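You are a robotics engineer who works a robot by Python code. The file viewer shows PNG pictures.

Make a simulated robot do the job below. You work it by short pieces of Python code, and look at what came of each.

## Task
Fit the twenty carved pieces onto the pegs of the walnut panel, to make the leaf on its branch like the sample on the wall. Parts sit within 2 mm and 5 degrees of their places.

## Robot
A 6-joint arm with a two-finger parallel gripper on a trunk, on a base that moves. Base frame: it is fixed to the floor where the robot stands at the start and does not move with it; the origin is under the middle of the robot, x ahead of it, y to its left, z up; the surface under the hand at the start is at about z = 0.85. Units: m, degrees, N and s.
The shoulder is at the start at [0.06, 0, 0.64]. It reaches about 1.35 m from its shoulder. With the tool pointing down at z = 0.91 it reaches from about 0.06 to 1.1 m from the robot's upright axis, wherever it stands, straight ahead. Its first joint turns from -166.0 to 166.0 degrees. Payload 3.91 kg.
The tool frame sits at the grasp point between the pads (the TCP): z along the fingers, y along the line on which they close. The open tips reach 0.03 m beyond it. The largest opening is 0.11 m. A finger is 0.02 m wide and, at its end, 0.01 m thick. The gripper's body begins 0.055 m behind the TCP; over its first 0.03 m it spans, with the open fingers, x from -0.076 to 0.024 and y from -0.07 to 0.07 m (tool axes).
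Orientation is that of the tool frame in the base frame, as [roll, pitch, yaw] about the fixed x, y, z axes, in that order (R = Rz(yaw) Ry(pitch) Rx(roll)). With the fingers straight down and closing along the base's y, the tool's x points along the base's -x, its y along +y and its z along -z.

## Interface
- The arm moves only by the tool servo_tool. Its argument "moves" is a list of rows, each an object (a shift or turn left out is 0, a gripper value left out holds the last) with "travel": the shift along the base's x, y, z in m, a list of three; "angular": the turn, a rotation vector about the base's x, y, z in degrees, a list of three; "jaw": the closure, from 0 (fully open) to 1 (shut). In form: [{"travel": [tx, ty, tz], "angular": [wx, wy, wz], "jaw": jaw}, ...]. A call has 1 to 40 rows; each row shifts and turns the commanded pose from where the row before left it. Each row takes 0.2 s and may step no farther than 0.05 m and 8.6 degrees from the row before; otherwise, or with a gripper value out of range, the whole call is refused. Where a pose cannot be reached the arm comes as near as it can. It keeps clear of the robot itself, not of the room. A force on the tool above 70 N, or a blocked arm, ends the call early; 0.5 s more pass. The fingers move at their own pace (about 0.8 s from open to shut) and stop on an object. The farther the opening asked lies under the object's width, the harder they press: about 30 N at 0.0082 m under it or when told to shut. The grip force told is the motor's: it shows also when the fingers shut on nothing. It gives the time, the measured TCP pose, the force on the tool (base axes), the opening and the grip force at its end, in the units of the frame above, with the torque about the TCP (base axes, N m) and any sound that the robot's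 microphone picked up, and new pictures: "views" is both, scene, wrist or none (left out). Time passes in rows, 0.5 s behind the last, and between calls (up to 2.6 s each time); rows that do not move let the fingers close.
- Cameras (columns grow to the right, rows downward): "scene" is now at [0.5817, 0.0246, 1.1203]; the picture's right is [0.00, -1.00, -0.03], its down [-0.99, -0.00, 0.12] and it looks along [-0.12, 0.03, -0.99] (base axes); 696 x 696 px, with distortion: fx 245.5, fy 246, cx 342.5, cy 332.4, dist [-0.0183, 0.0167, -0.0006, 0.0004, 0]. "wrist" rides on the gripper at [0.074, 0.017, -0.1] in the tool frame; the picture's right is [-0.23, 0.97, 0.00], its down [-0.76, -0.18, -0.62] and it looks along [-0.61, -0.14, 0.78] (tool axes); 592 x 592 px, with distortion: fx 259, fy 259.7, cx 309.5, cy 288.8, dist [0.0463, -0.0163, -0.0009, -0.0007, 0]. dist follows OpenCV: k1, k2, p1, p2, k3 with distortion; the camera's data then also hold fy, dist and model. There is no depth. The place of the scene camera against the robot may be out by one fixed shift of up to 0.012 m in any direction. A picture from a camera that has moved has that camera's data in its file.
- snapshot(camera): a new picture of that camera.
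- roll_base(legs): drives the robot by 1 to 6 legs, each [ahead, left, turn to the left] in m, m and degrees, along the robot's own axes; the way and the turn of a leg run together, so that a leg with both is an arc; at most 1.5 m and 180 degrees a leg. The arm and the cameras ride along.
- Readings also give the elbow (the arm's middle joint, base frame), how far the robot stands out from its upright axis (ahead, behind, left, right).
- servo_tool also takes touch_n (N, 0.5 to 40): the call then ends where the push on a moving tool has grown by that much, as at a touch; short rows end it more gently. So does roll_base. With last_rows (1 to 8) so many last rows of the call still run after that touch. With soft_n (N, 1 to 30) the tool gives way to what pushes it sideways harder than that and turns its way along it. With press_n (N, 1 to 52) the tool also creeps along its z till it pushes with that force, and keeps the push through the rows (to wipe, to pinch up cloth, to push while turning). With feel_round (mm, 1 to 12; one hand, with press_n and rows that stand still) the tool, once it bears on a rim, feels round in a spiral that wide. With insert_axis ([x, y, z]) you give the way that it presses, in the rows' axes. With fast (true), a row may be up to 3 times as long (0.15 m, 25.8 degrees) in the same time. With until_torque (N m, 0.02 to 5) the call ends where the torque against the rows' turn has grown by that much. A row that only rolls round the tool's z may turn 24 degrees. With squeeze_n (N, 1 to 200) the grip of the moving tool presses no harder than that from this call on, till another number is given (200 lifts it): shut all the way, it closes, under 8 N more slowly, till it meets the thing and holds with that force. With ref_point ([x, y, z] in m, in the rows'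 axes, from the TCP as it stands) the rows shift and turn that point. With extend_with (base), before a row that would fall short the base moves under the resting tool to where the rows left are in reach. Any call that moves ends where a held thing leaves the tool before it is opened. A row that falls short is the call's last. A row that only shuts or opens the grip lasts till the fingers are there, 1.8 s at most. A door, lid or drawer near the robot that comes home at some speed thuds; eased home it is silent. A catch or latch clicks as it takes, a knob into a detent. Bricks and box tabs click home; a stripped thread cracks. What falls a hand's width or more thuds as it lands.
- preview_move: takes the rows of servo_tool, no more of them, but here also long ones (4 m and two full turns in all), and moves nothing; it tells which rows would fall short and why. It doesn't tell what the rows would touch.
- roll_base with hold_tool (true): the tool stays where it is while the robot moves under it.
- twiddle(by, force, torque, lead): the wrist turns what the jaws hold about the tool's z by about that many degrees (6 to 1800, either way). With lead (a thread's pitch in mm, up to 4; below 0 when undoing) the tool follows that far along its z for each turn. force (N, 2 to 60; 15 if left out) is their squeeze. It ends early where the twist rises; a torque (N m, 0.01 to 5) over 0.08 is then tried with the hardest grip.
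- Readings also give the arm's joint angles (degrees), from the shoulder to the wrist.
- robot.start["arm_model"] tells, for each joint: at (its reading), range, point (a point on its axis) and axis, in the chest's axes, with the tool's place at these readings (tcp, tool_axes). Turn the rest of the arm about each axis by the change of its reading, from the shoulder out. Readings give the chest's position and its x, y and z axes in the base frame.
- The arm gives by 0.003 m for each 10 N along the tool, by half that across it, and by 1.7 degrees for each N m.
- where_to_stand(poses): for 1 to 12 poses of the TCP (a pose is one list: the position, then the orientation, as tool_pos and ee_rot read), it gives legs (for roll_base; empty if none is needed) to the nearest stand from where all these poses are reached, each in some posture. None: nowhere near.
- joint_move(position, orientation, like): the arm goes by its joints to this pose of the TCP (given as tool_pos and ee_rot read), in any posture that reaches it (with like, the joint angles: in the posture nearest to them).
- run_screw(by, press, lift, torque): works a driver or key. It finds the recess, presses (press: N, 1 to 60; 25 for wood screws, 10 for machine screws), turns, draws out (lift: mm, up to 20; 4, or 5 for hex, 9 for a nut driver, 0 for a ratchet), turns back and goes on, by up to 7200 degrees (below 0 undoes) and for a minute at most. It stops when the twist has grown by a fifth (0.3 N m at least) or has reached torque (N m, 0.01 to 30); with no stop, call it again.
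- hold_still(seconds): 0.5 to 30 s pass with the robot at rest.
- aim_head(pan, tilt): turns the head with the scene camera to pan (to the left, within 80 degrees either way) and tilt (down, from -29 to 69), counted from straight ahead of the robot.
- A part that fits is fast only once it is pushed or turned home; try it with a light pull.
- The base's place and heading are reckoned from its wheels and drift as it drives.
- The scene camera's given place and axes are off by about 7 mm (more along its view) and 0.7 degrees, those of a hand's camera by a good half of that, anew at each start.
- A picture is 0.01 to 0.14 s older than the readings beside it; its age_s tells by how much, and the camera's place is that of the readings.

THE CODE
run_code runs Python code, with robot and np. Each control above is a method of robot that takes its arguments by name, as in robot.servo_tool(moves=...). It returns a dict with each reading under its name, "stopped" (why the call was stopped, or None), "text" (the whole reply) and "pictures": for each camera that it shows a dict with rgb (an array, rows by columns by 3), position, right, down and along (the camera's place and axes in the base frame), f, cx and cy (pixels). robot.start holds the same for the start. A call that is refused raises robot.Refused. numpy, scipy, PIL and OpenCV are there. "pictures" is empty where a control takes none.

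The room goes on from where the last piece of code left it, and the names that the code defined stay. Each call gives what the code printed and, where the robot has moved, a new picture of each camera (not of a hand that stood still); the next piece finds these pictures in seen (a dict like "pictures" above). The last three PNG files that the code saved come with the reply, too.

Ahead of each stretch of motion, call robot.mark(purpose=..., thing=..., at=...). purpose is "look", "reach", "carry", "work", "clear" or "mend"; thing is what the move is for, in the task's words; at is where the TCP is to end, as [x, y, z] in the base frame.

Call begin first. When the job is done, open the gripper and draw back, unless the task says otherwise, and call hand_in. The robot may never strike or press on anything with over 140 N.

Request:
begin()

```text
The code runs in /workdir/runs/start0.
clock: 0.0
tool_pos: [0.4858, 0.0227, 1.1033]
ee_rot: [180.0, 0.0, 180.0]
contact_force: [0.6, -0.5, 0.2]
wrist_torque: [-0.03, 0.01, -0.02]
grip_width: 0.1099
grasp_force: 0.1
joint angles: [-2.9, -15.9, 0.0, 101.7, 0.0, 94.2, 2.9]
elbow: [-0.0602, -0.0096, 1.2274]
robot x, y, heading: [-0.0005, 0.0009, 0.0]
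stands out: [0.608, 0.305, 0.305, 0.305]
chest position: [0.0597, -0.0008, 0.6395]
chest axes: [[1.0, 0.0, -0.0016], [0.0, 1.0, 0.0], [0.0016, 0.0, 1.0]]
head pan, tilt: [1.5, 7.1]
at 0 s; pictures: scene, wrist
```

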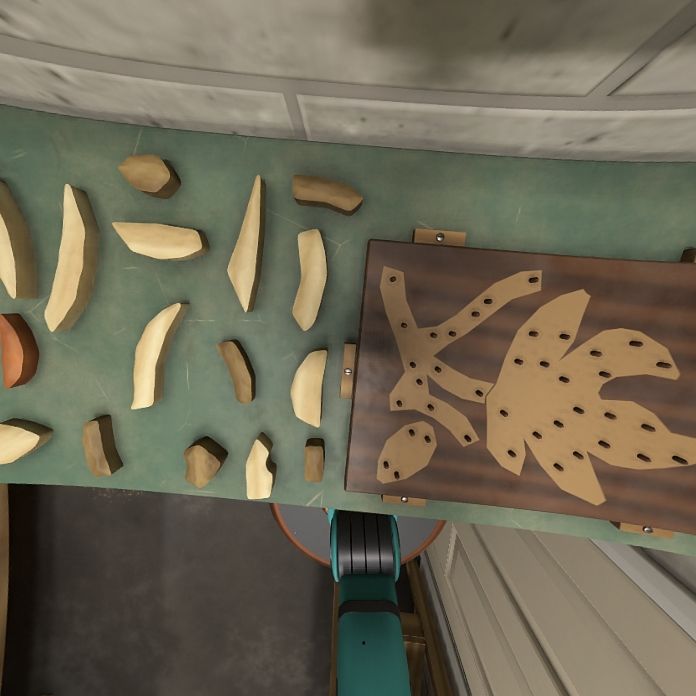

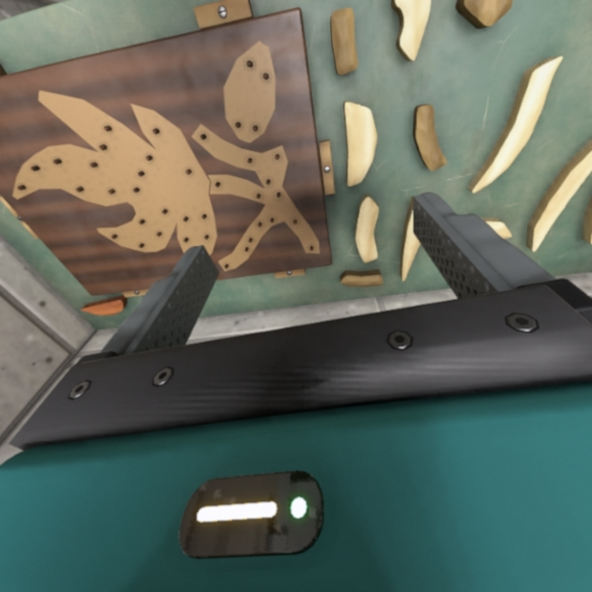

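```python
import pprint
s=robot.start
for k,v in s.items():
    if k=='pictures':
        for c,p in v.items():
            print(c,{kk:(vv if kk!='rgb' else vv.shape) for kk,vv in p.items()})
    else: print(k,':',v)
print([a for a in dir(robot) if not a.startswith('_')])
import os; print(os.getcwd(), os.listdir('.'))
```

```text
stopped : None
text : clock: 0.0
tool_pos: [0.4858, 0.0227, 1.1033]
ee_rot: [180.0, 0.0, 180.0]
contact_force: [0.6, -0.5, 0.2]
wrist_torque: [-0.03, 0.01, -0.02]
grip_width: 0.1099
grasp_force: 0.1
joint angles: [-2.9, -15.9, 0.0, 101.7, 0.0, 94.2, 2.9]
elbow: [-0.0602, -0.0096, 1.2274]
robot x, y, heading: [-0.0005, 0.0009, 0.0]
stands out: [0.608, 0.305, 0.305, 0.305]
chest position: [0.0597, -0.0008, 0.6395]
chest axes: [[1.0, 0.0, -0.0016], [0.0, 1.0, 0.0], [0.0016, 0.0, 1.0]]
head pan, tilt: [1.5, 7.1]
clock : 0.0
tool_pos : [0.4858, 0.0227, 1.1033]
ee_rot : [180.0, 0.0, 180.0]
contact_force : [0.6, -0.5, 0.2]
wrist_torque : [-0.03, 0.01, -0.02]
grip_width : 0.1099
grasp_force : 0.1
joint angles : [-2.9, -15.9, 0.0, 101.7, 0.0, 94.2, 2.9]
elbow : [-0.0602, -0.0096, 1.2274]
robot x, y, heading : [-0.0005, 0.0009, 0.0]
stands out : [0.608, 0.305, 0.305, 0.305]
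chest position : [0.0597, -0.0008, 0.6395]
chest axes : [[1.0, 0.0, -0.0016], [0.0, 1.0, 0.0], [0.0016, 0.0, 1.0]]
head pan, tilt : [1.5, 7.1]
scene {'position': array([0.5817, 0.0246, 1.1203]), 'right': array([ 2.000e-04, -9.996e-01, -2.660e-02]), 'down': array([-0.9922, -0.0035,  0.1248]), 'along': array([-0.1249,  0.0264, -0.9918]), 'f': 245.5, 'cx': 342.5, 'cy': 332.4, 'fy': 246.0, 'dist': array([-0.0183,  0.0167, -0.0006,  0.0004,  0.    ]), 'model': 'radial', 'age_s': 0.114, 'rgb': (696, 696, 3)}
wrist {'position': array([0.4119, 0.0389, 1.2033]), 'right': array([ 2.264e-01,  9.740e-01, -5.000e-04]), 'down': array([ 0.7624, -0.1768,  0.6224]), 'along': array([ 0.6062, -0.1414, -0.7826]), 'f': 259.0, 'cx': 309.5, 'cy': 288.8, 'fy': 259.7, 'dist': array([ 0.0463, -0.0163, -0.0009, -0.0007,  0.    ]), 'model': 'radial', 'age_s': 0.113, 'rgb': (592, 592, 3)}
arm_model : {'at': [-2.91, -15.93, 0.0, 101.72, -0.01, 94.17, 2.9], 'range': [[-164.0, 164.0], [-84.0, 118.0], [0.0, 0.0], [2.0, 147.0], [-164.0, 164.0], [-115.0, 115.0], [-172.0, 172.0]], 'point': [[-0.0008, 0.0, -0.1494], [-0.0011, 0.0, 0.0006], [-0.0501, -0.0025, 0.1716], [-0.1201, -0.0061, 0.5832], [0.0508, 0.0026, 0.6424], [0.4214, 0.0215, 0.6703], [0.4216, 0.0215, 0.6003]], 'axis': [[0.0016, 0.0, -1.0], [-0.0508, 0.9987, 0.0], [0.0, 0.0, 0.0], [-0.0508, 0.9987, 0.0], [0.9959, 0.0507, 0.0751], [-0.0508, 0.9987, -0.0002], [0.0024, -0.0001, -1.0]], 'slides': [False, False, False, False, False, False, False], 'tcp': [0.4219, 0.0215, 0.4653], 'tool_axes': [[-1.0, -0.0002, -0.0024], [-0.0002, 1.0, -0.0001], [0.0024, -0.0001, -1.0]]}
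['Refused', 'start']
/workdir/runs/start0 ['now.json', '.link', '.new', '.mark', '.shown', 'printed.txt', 'pics']
at 0 s; pictures: none, as the robot has not moved
```

```python
from PIL import Image
import cv2
P0=robot.start['pictures']
print(os.listdir('pics'))
im=Image.fromarray(P0['scene']['rgb'])
im.crop((0,130,400,530)).resize((1200,1200),Image.LANCZOS).save('a.png')
im.crop((330,200,696,566)).resize((1098,1098),Image.LANCZOS).save('b.png')
Image.fromarray(P0['wrist']['rgb']).crop((0,0,592,350)).resize((1480,875),Image.LANCZOS).save('c.png')
print(open('now.json').read()[:2000])
```

```text
['001_scene.png', '000_scene.png', '000_wrist.json', '000_scene.json', '001_wrist.json', '001_wrist.png', '000_wrist.png', '001_scene.json']
{"scene": "pics/001_scene", "wrist": "pics/001_wrist"}
at 0 s; pictures: a.png, b.png, c.png
```

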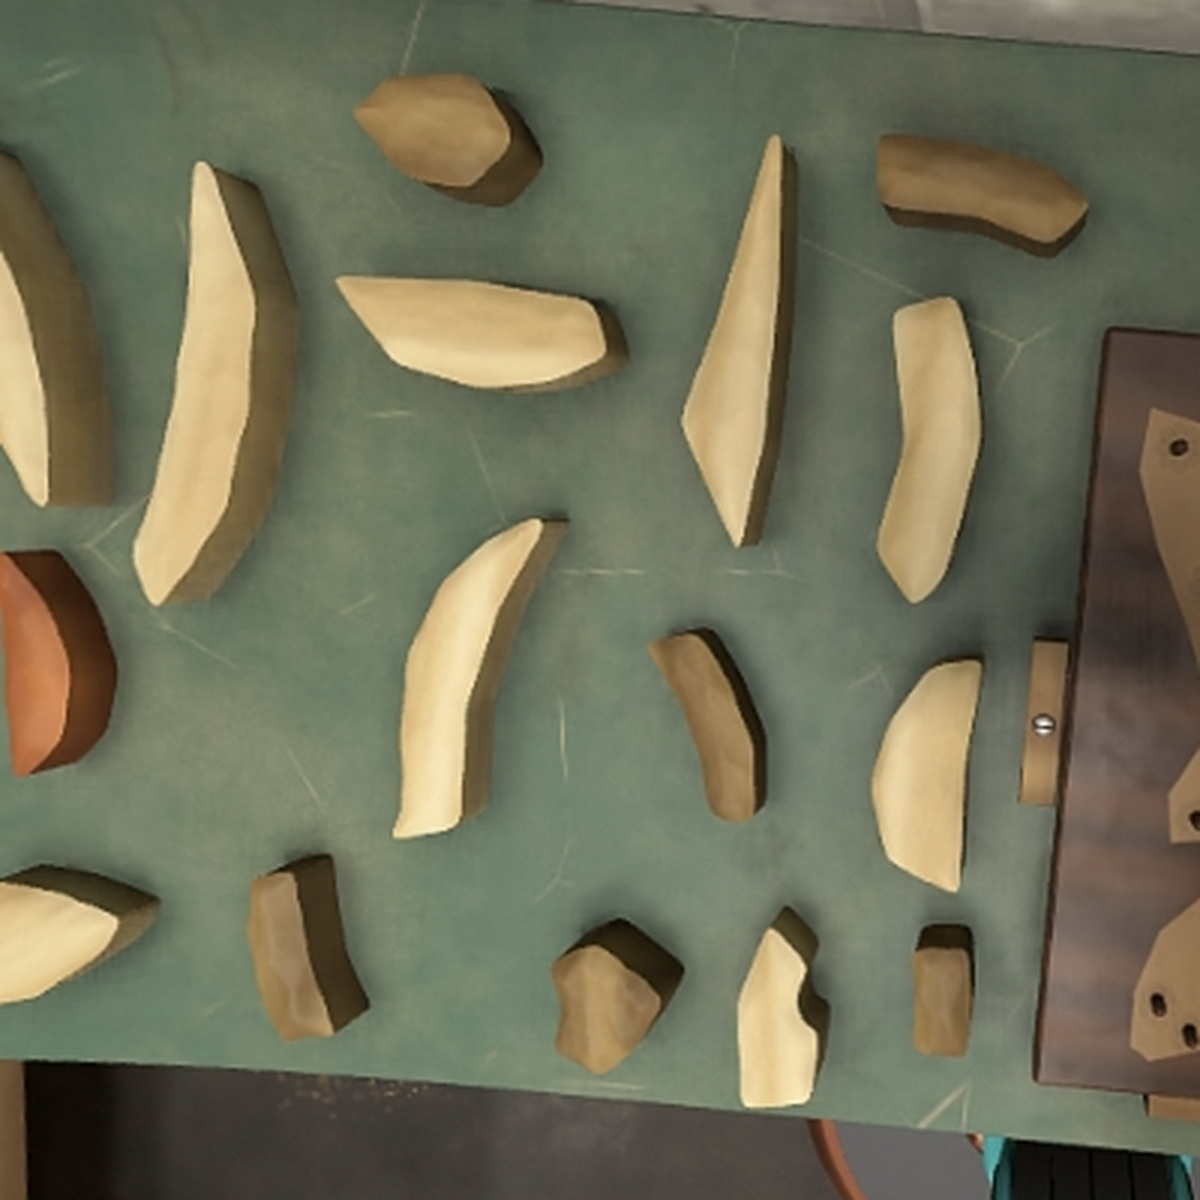

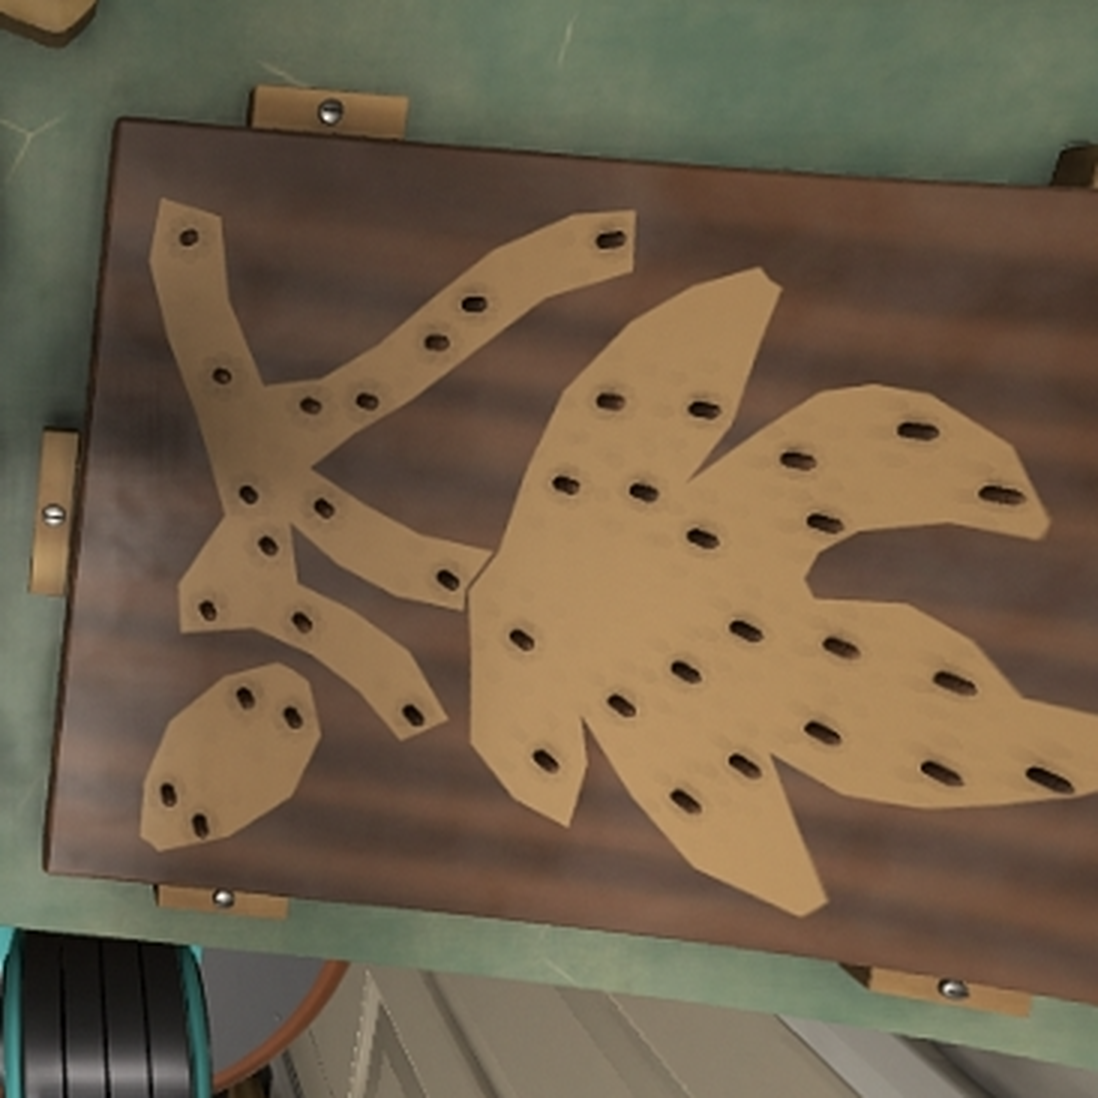

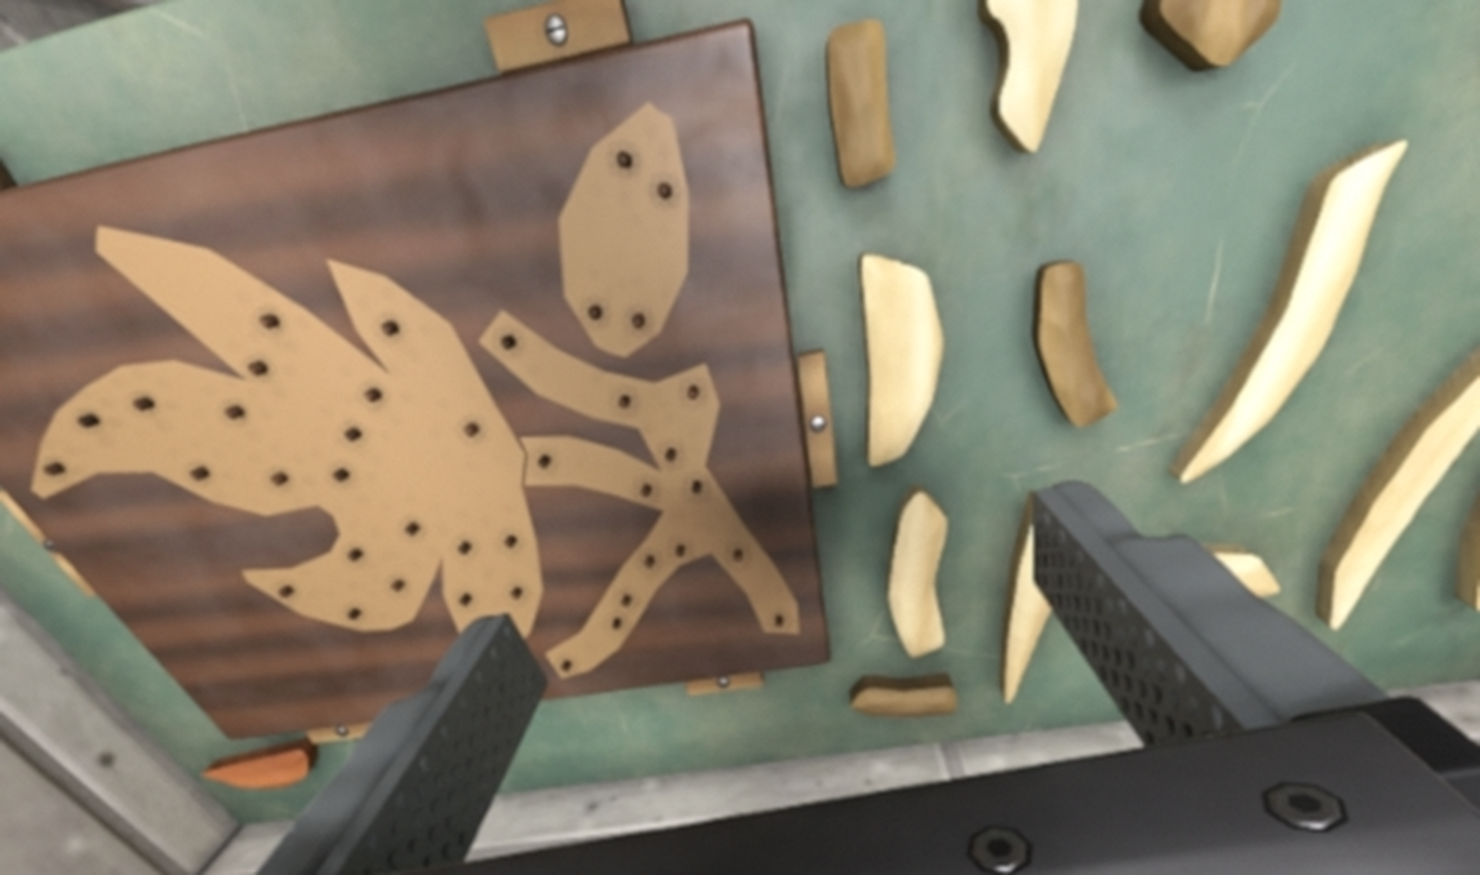

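```python
robot.mark(purpose="look", thing="sample on the wall", at=[0.4858,0.0227,1.1033])
r=robot.aim_head(pan=0, tilt=-29)
print(r['text'])
p=r['pictures']['scene']; print({k:v for k,v in p.items() if k!='rgb'})
V={'s0':P0['scene'],'w0':P0['wrist'],'s1':p}
```

```text
clock: 1.4
tool_pos: [0.4859, 0.0227, 1.1033]
ee_rot: [180.0, 0.0, 180.0]
contact_force: [0.1, -0.6, -0.3]
wrist_torque: [0.03, -0.03, -0.04]
grip_width: 0.1099
grasp_force: 0.1
joint angles: [-2.9, -15.9, 0.0, 101.7, 0.0, 94.2, 2.9]
elbow: [-0.0602, -0.0096, 1.2274]
robot x, y, heading: [-0.0005, 0.0009, 0.0]
stands out: [0.649, 0.305, 0.305, 0.305]
chest position: [0.0597, -0.0008, 0.6395]
chest axes: [[1.0, 0.0, -0.0017], [0.0, 1.0, 0.0], [0.0017, 0.0, 1.0]]
head pan, tilt: [0.0, -28.6]
{'position': array([0.6454, 0.0216, 1.1476]), 'right': array([ 2.e-04, -1.e+00,  7.e-04]), 'down': array([-8.792e-01, -6.000e-04, -4.764e-01]), 'along': array([ 4.764e-01, -5.000e-04, -8.792e-01]), 'f': 245.5, 'cx': 342.5, 'cy': 332.4, 'fy': 246.0, 'dist': array([-0.0183,  0.0167, -0.0006,  0.0004,  0.    ]), 'model': 'radial', 'age_s': 0.139}
at 1 s; pictures: scene, wrist
```

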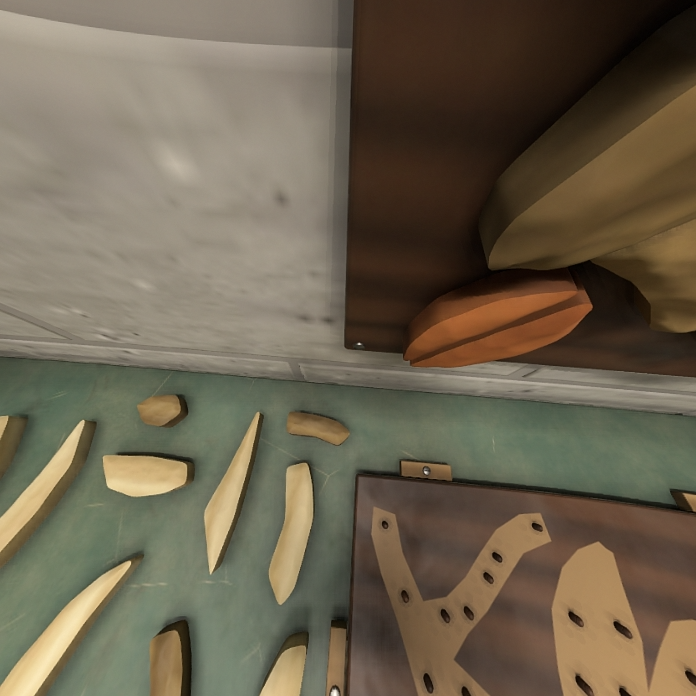

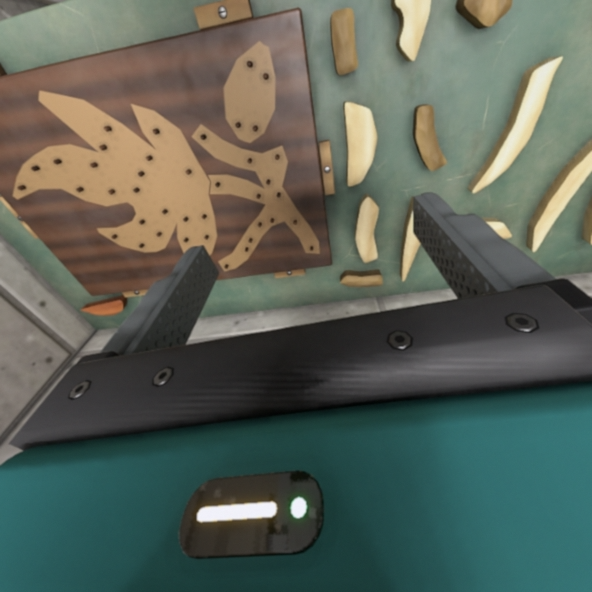

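```python
robot.mark(purpose="look", thing="carved pieces", at=[0.4858,0.0227,1.1033])
r=robot.aim_head(pan=42, tilt=7)
V['s2']=r['pictures']['scene']; print(r['stands out'],r['head pan, tilt'],{k:v for k,v in V['s2'].items() if k in('position','right','down','along')})
r=robot.aim_head(pan=-42, tilt=7)
V['s3']=r['pictures']['scene']; print(r['stands out'],r['head pan, tilt'],{k:v for k,v in V['s3'].items() if k in('position','right','down','along')})
Image.fromarray(V['s2']['rgb']).resize((1392,1392),Image.LANCZOS).save('a.png')
Image.fromarray(V['s3']['rgb']).resize((1392,1392),Image.LANCZOS).save('b.png')
```

```text
[0.608, 0.305, 0.305, 0.305] [41.9, 7.0] {'position': array([0.5822, 0.0968, 1.1489]), 'right': array([-0.001 , -0.7442, -0.668 ]), 'down': array([-0.9924, -0.0813,  0.0921]), 'along': array([-0.1229,  0.663 , -0.7384])}
[0.608, 0.305, 0.305, 0.305] [-41.9, 7.0] {'position': array([ 0.5822, -0.0535,  1.1489]), 'right': array([ 0.0015, -0.7438,  0.6684]), 'down': array([-0.9924,  0.0809,  0.0922]), 'along': array([-0.1227, -0.6634, -0.7381])}
at 5 s; pictures: scene, wrist, a.png, b.png
```

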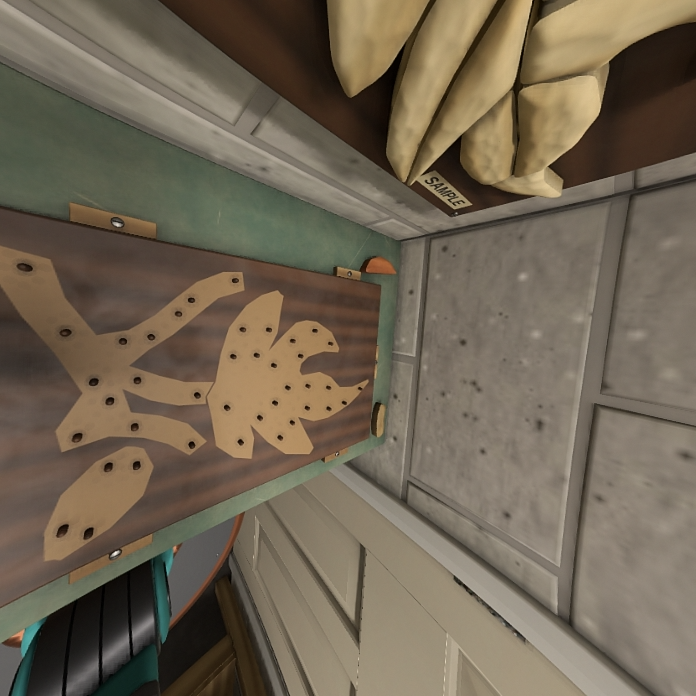

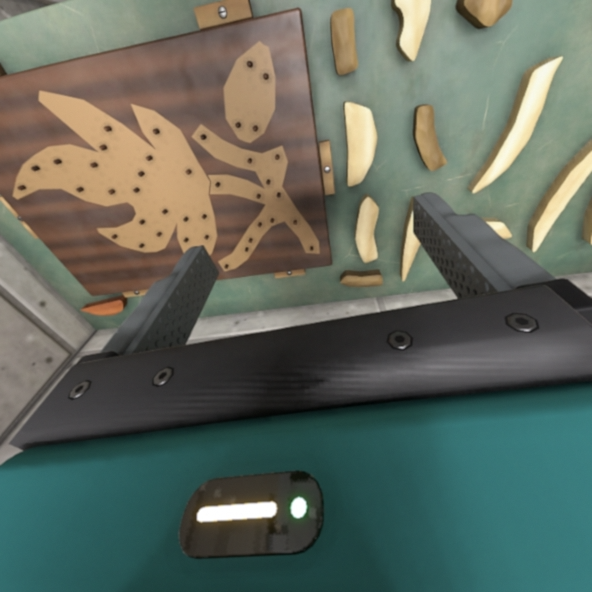

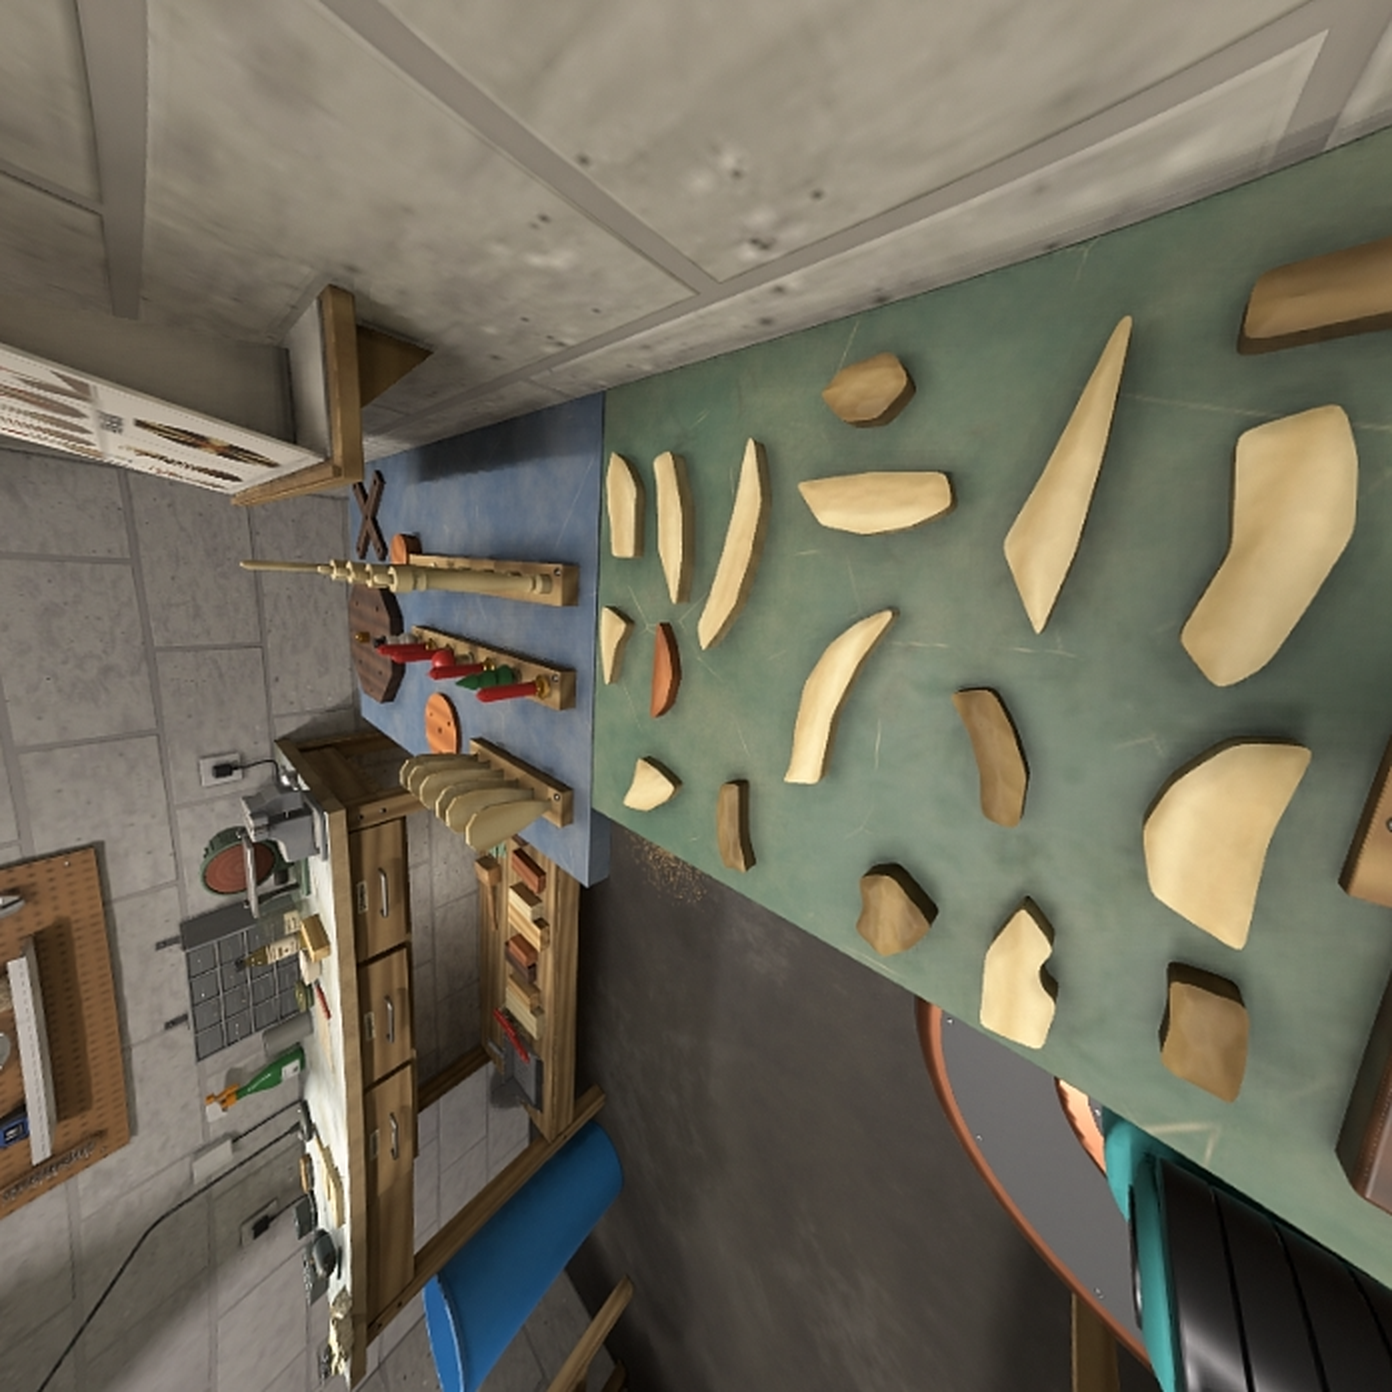

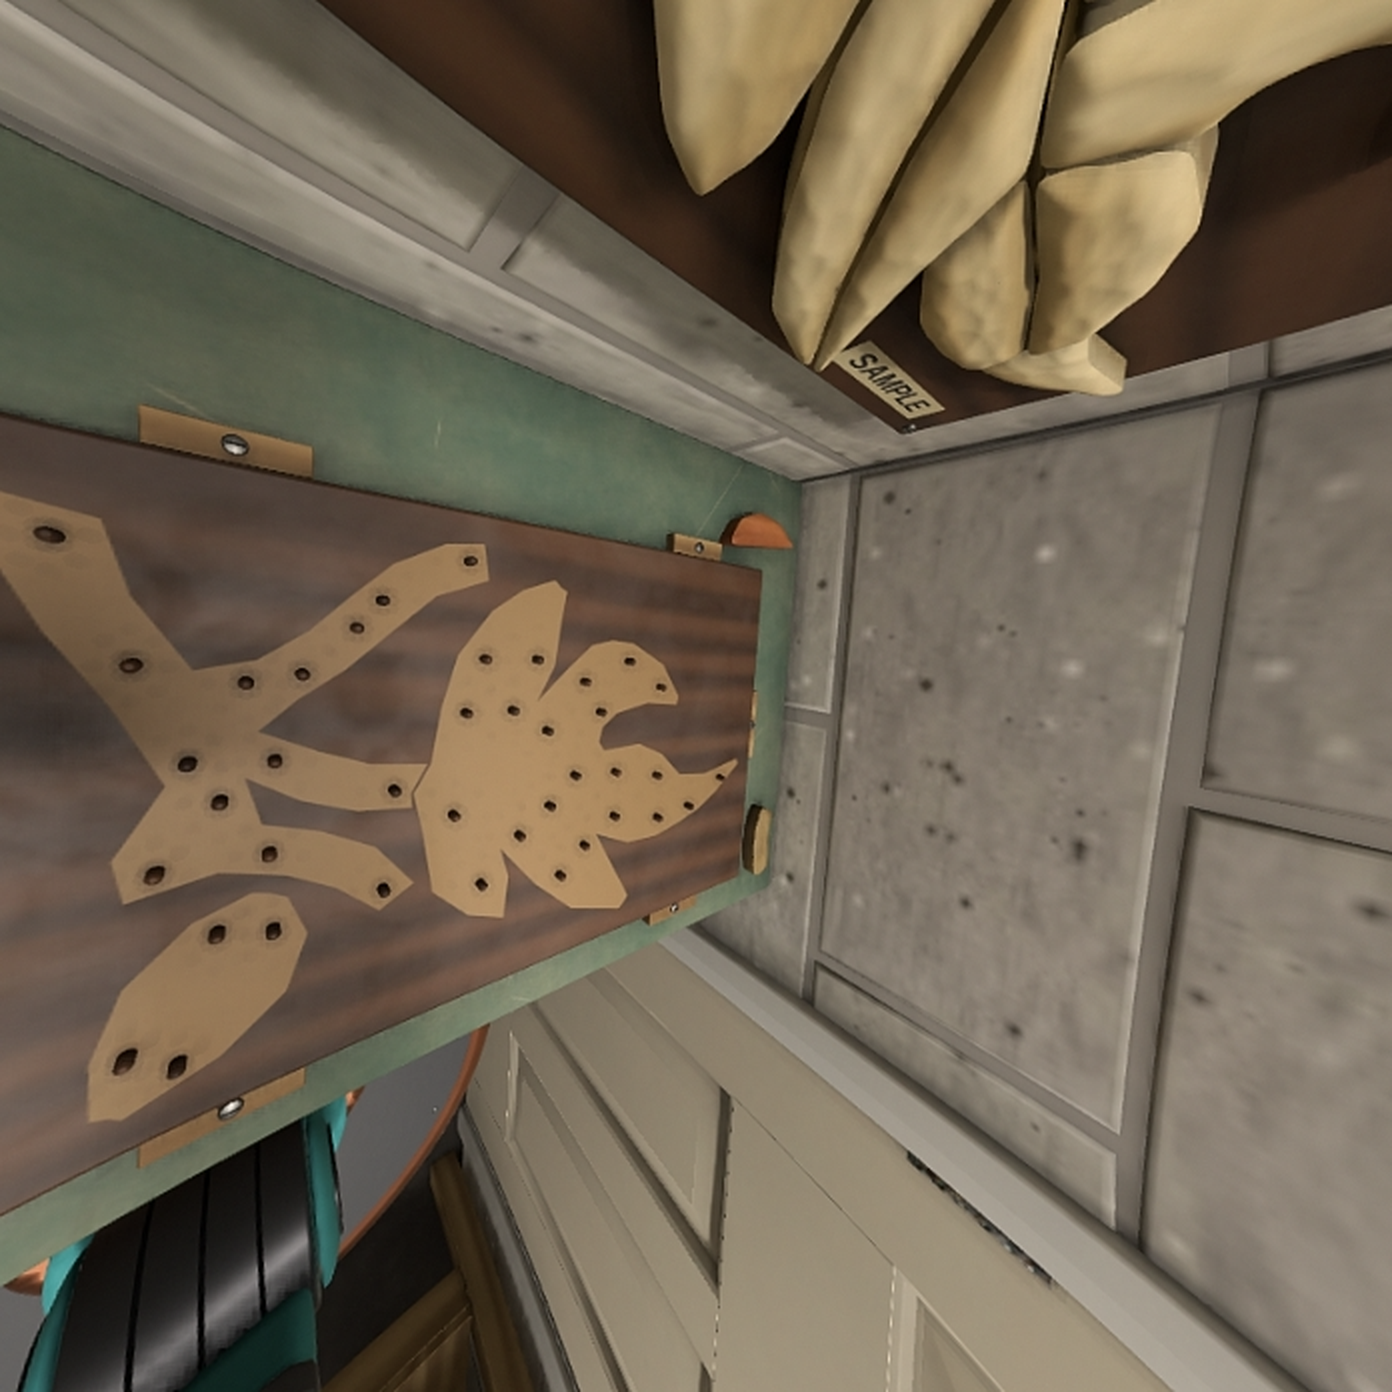

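```python
lib='''
import numpy as np, cv2
from PIL import Image, ImageDraw
from scipy.spatial.transform import Rotation as Rot
def camR(c): return np.array([c['right'],c['down'],c['along']],float).T
def proj(c,P):
    P=np.asarray(P,float); sh=P.shape[:-1]; P=P.reshape(-1,3)
    q=(P-np.asarray(c['position']))@camR(c)
    z=np.maximum(q[:,2],1e-4); x=q[:,0]/z; y=q[:,1]/z
    k1,k2,p1,p2,k3=c['dist']; r2=x*x+y*y
    r2c=np.minimum(r2,5.0 if k2>0 else 3.2)
    rad=1+k1*r2c+k2*r2c*r2c+k3*r2c**3
    xd=x*rad+2*p1*x*y+p2*(r2+2*x*x); yd=y*rad+p1*(r2+2*y*y)+2*p2*x*y
    uv=np.stack([c['f']*xd+c['cx'],c['fy']*yd+c['cy']],1)
    uv[q[:,2]<=1e-3]=-1e4
    return uv.reshape(sh+(2,))
def rays(c,uv):
    uv=np.asarray(uv,float); sh=uv.shape[:-1]; uv=uv.reshape(-1,2)
    xd=(uv[:,0]-c['cx'])/c['f']; yd=(uv[:,1]-c['cy'])/c['fy']
    k1,k2,p1,p2,k3=c['dist']; x=xd.copy(); y=yd.copy()
    for i in range(30):
        r2=x*x+y*y; rad=1+k1*r2+k2*r2*r2+k3*r2**3
        x=0.5*x+0.5*(xd-2*p1*x*y-p2*(r2+2*x*x))/rad; y=0.5*y+0.5*(yd-p1*(r2+2*y*y)-2*p2*x*y)/rad
    d=np.stack([x,y,np.ones_like(x)],1)@camR(c).T
    return d.reshape(sh+(3,))
def onz(c,uv,z):
    d=rays(c,uv); p=np.asarray(c['position'])
    t=(z-p[2])/d[...,2]
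    return p+d*t[...,None]
def tri(cs,uvs):
    A=np.zeros((3,3)); b=np.zeros(3)
    for c,uv in zip(cs,uvs):
        d=rays(c,np.array(uv,float)); d/=np.linalg.norm(d); M=np.eye(3)-np.outer(d,d); A+=M; b+=M@c['position']
    return np.linalg.solve(A,b)
def ortho(c,x0,x1,y0,y1,z,res,img=None):
    # picture: up = +x, left = +y
    xs=x1-(np.arange(int(round((x1-x0)/res)))+.5)*res; ys=y1-(np.arange(int(round((y1-y0)/res)))+.5)*res
    X,Y=np.meshgrid(xs,ys,indexing='ij')
    uv=proj(c,np.stack([X,Y,np.full_like(X,z)],-1)).astype(np.float32)
    return cv2.remap(c['rgb'] if img is None else img,uv[...,0],uv[...,1],cv2.INTER_CUBIC)
def grid(im,x0,x1,y0,y1,res,step=0.05):
    im=Image.fromarray(im); d=ImageDraw.Draw(im)
    for x in np.arange(np.ceil(x0/step)*step,x1,step):
        r=(x1-x)/res; d.line([(0,r),(12,r)],fill=(255,255,0)); d.text((14,r-5),'%.2f'%x,fill=(255,255,0))
        for y in np.arange(np.ceil(y0/step)*step,y1,step):
            cc=(y1-y)/res; d.line([(cc-3,r),(cc+3,r)],fill=(255,255,0)); d.line([(cc,r-3),(cc,r+3)],fill=(255,255,0))
    for y in np.arange(np.ceil(y0/step)*step,y1,step):
        cc=(y1-y)/res; d.text((cc-10,2),'%.2f'%y,fill=(255,255,0))
    return im
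'''
open('lib.py','w').write(lib); exec(lib)
a=ortho(V['s2'],0.3,0.8,-0.05,0.6,0.865,0.0005); grid(a,0.3,0.8,-0.05,0.6,0.0005).save('a.png')
a=ortho(V['s3'],0.3,0.8,-0.65,0.05,0.865,0.0005); grid(a,0.3,0.8,-0.65,0.05,0.0005).save('b.png')
a=ortho(V['s0'],0.3,0.8,-0.4,0.4,0.865,0.0005); grid(a,0.3,0.8,-0.4,0.4,0.0005).save('c.png')
# sample corner, panel corners
print('sample lower-left screw',tri([V['s1'],V['s1']],[(358,344),(359,344)]) if 0 else '')
print('panel corner far-left',tri([V['s0'],V['s1'],V['w0']],[(369,240),(357,474),(331,264)]))
print('peg',tri([V['s0'],V['s3'],V['w0']],[(330+207/3,200+609/3),(154/2,874/2),(694/2.5,392/2.5)]))
print('red',tri([V['s3'],V['w0']],[(792/2,547/2),(205/2.5,773/2.5)]))
```

```text
sample lower-left screw 
panel corner far-left [0.63947905 0.01079274 0.86058102]
peg [ 0.4736481  -0.02067094  0.86776108]
red [ 0.63414002 -0.43108108  0.86429666]
at 5 s; pictures: a.png, b.png, c.png
```

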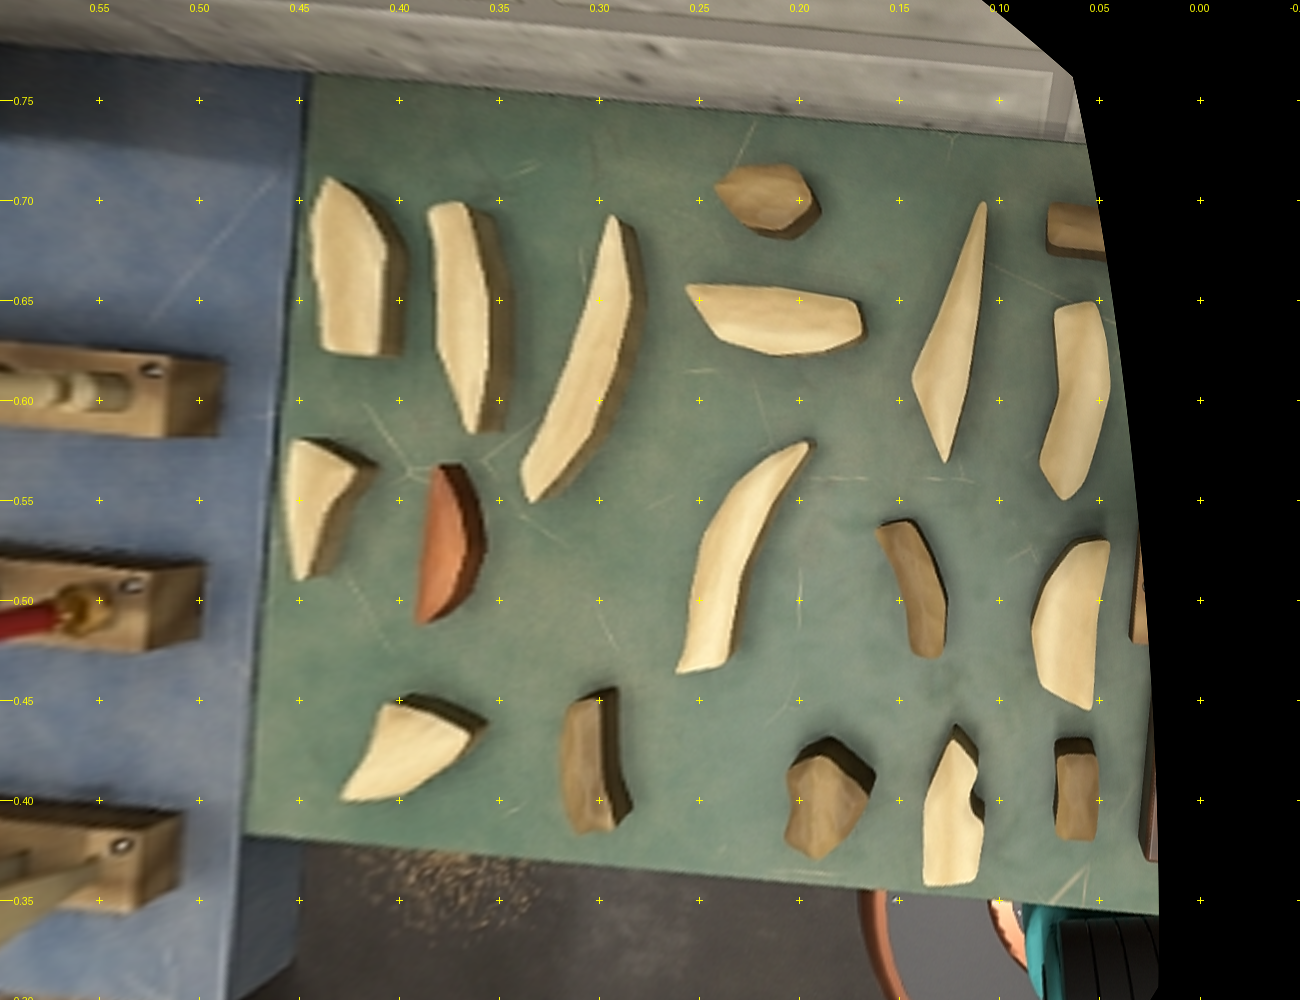

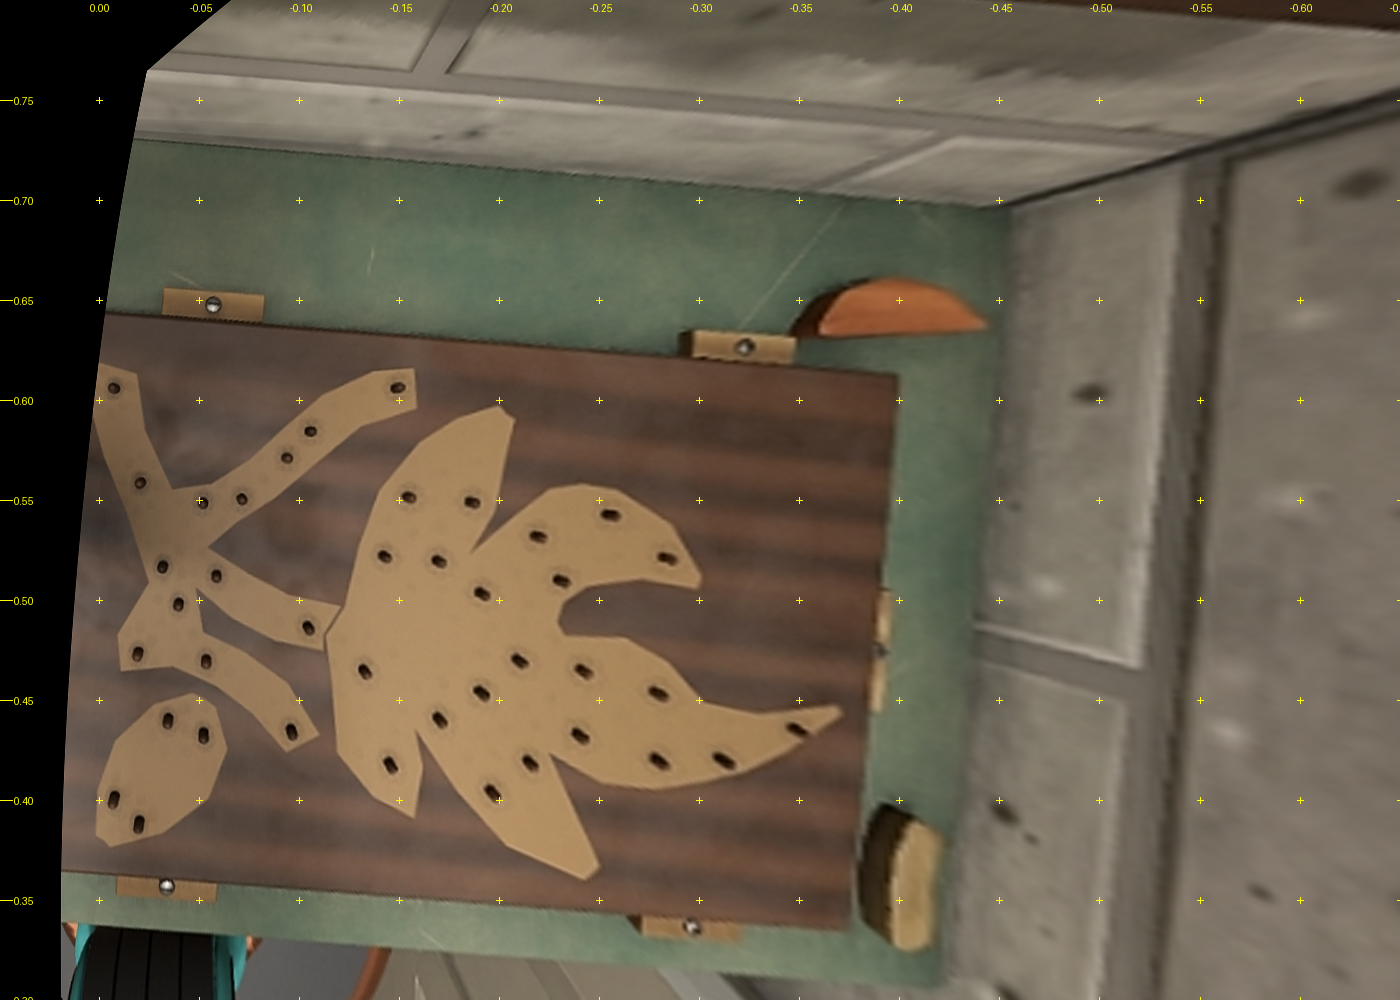

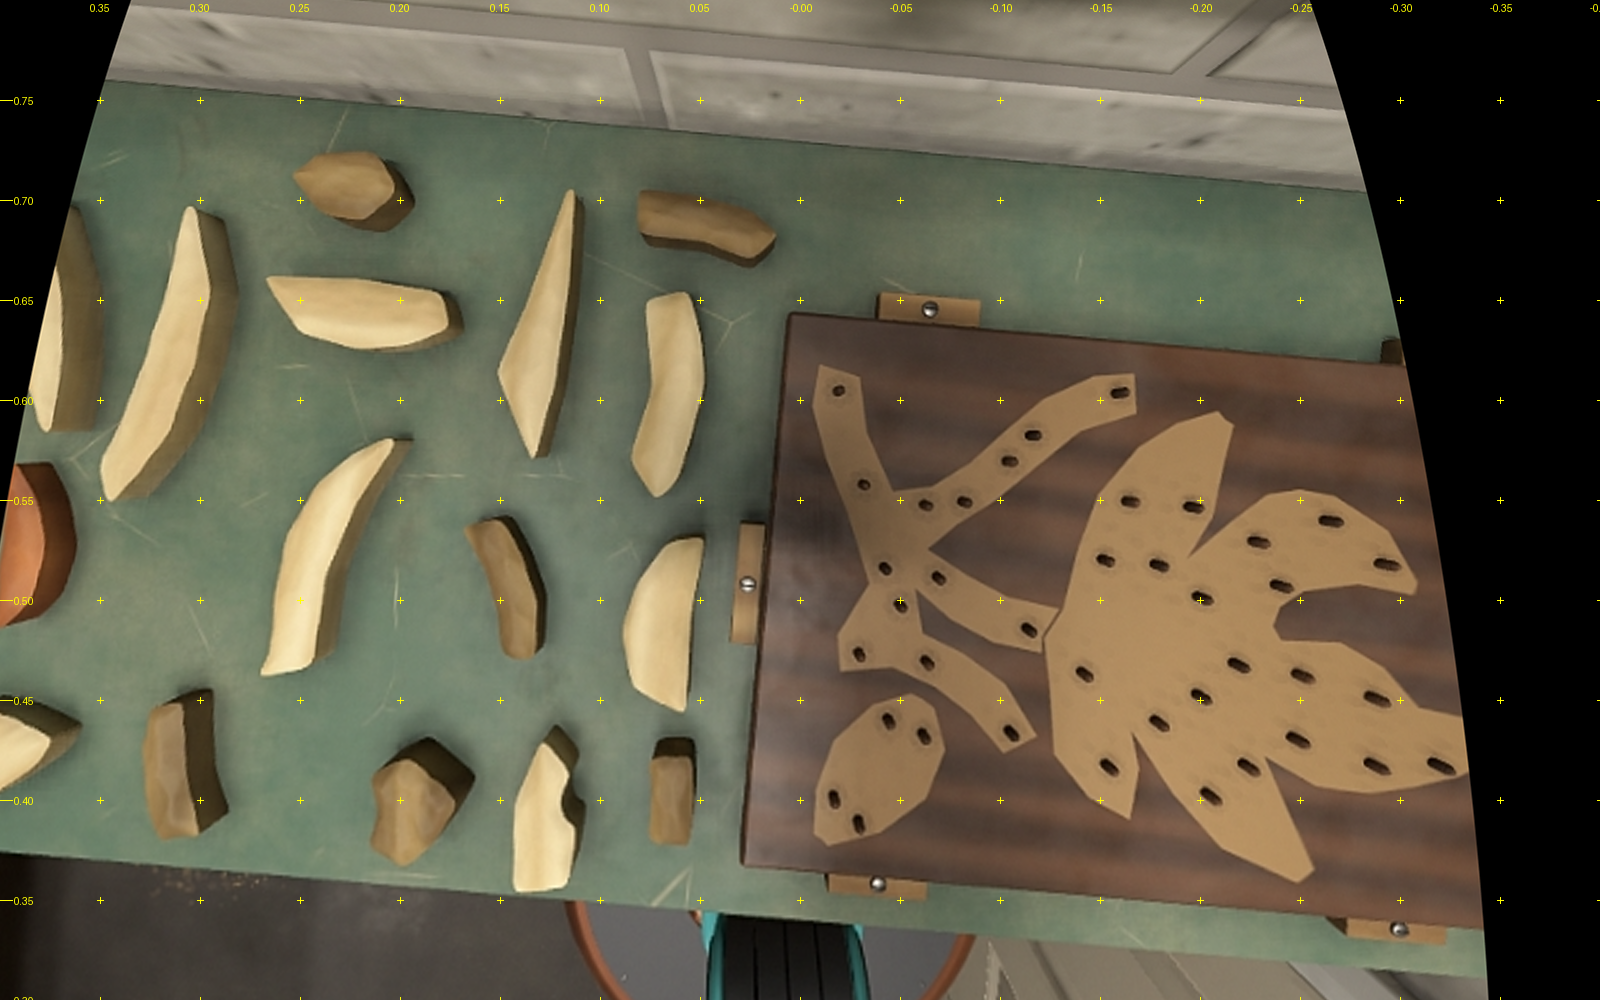

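```python
lib2='''
from scipy.optimize import least_squares
AM=robot.start['arm_model']; CH=np.array(robot.start['chest position']); CHR=np.array(robot.start['chest axes']).T
def fk(q,full=False):
    R=np.eye(3); t=np.zeros(3); pts=[]
    for i in range(7):
        a=np.array(AM['axis'][i]); p=np.array(AM['point'][i]); pts.append(CH+CHR@(R@p+t))
        if np.linalg.norm(a)<.5: continue
        Ri=Rot.from_rotvec(a/np.linalg.norm(a)*np.radians(q[i]-AM['at'][i])).as_matrix()
        t=t+R@(p-Ri@p); R=R@Ri
    P=CH+CHR@(R@np.array(AM['tcp'])+t); RT=CHR@R@np.array(AM['tool_axes']).T
    return (P,RT,np.array(pts)) if full else (P,RT)
def ik(P,R,q0):
    idx=[0,1,3,4,5,6]
    def f(x):
        q=np.zeros(7); q[idx]=x; p,r=fk(q)
        return np.r_[(p-P)*10,Rot.from_matrix(r@R.T).as_rotvec()]
    s=least_squares(f,np.array(q0,float)[idx]); q=np.zeros(7); q[idx]=s.x
    return q,np.abs(s.fun).max()
def Rtool(r): return Rot.from_euler('xyz',r['ee_rot'],degrees=True).as_matrix()
RDOWN=Rot.from_euler('xyz',[180,0,180],degrees=True).as_matrix()
def Rz(a): return Rot.from_euler('z',a,degrees=True).as_matrix()
def Ry(a): return Rot.from_euler('y',a,degrees=True).as_matrix()
def Rx(a): return Rot.from_euler('x',a,degrees=True).as_matrix()
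'''
open('lib2.py','w').write(lib2); exec(lib2)
q0=robot.start['joint angles']
for th,P in [(30,[0.42,-0.16,1.15]),(40,[0.44,-0.17,1.10]),(50,[0.45,-0.17,1.07]),(50,[0.45,-0.17,1.12])]:
    R=Rz(-4)@Ry(-th)@RDOWN
    q,e=ik(np.array(P),R,q0); p,r,pts=fk(q,True)
    cam=np.array(P)+R@RDOWN.T@np.array([0.16,0,0.044])
    print(th,P,np.round(q),round(e,4),'elbow',pts[3].round(2),'wrist',pts[5].round(2),'cam',cam.round(3))
print(np.abs(seen['scene']['rgb'].astype(int)-V['s3']['rgb']).mean())
a=ortho(seen['scene'],0.3,0.8,-0.65,0.05,0.865,0.0005); b=ortho(V['s3'],0.3,0.8,-0.65,0.05,0.865,0.0005)
print(cv2.phaseCorrelate(a[200:900,200:900,0].astype(np.float32),b[200:900,200:900,0].astype(np.float32)))
print({k:v for k,v in seen['scene'].items() if k!='rgb'})
```

```text
30 [0.42, -0.16, 1.15] [ 30. -27.   0. 107.  13.  73. -27.] 0.0 elbow [-0.14  0.12  1.19] wrist [ 0.32 -0.15  1.33] cam [ 0.536 -0.168  1.268]
40 [0.44, -0.17, 1.1] [ 33. -29.   0. 116.  21.  59. -34.] 0.0 elbow [-0.15  0.13  1.18] wrist [ 0.31 -0.16  1.26] cam [ 0.534 -0.177  1.237]
50 [0.45, -0.17, 1.07] [ 34. -31.   0. 123.  32.  47. -43.] 0.0 elbow [-0.16  0.15  1.17] wrist [ 0.29 -0.16  1.2 ] cam [ 0.519 -0.175  1.221]
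50 [0.45, -0.17, 1.12] [ 34. -30.   0. 117.  29.  51. -40.] 0.0 elbow [-0.16  0.14  1.17] wrist [ 0.29 -0.16  1.25] cam [ 0.519 -0.175  1.271]
0.7996666776764875
((-0.009739774189938544, 0.002746363910432592), 0.9826754332177433)
{'position': array([ 0.5822, -0.0535,  1.1489]), 'right': array([ 0.0015, -0.7438,  0.6684]), 'down': array([-0.9924,  0.0809,  0.0922]), 'along': array([-0.1227, -0.6634, -0.7381]), 'f': 245.5, 'cx': 342.5, 'cy': 332.4, 'fy': 246.0, 'dist': array([-0.0183,  0.0167, -0.0006,  0.0004,  0.    ]), 'model': 'radial', 'age_s': 0.124}
at 5 s; pictures: none, as the robot has not moved
```

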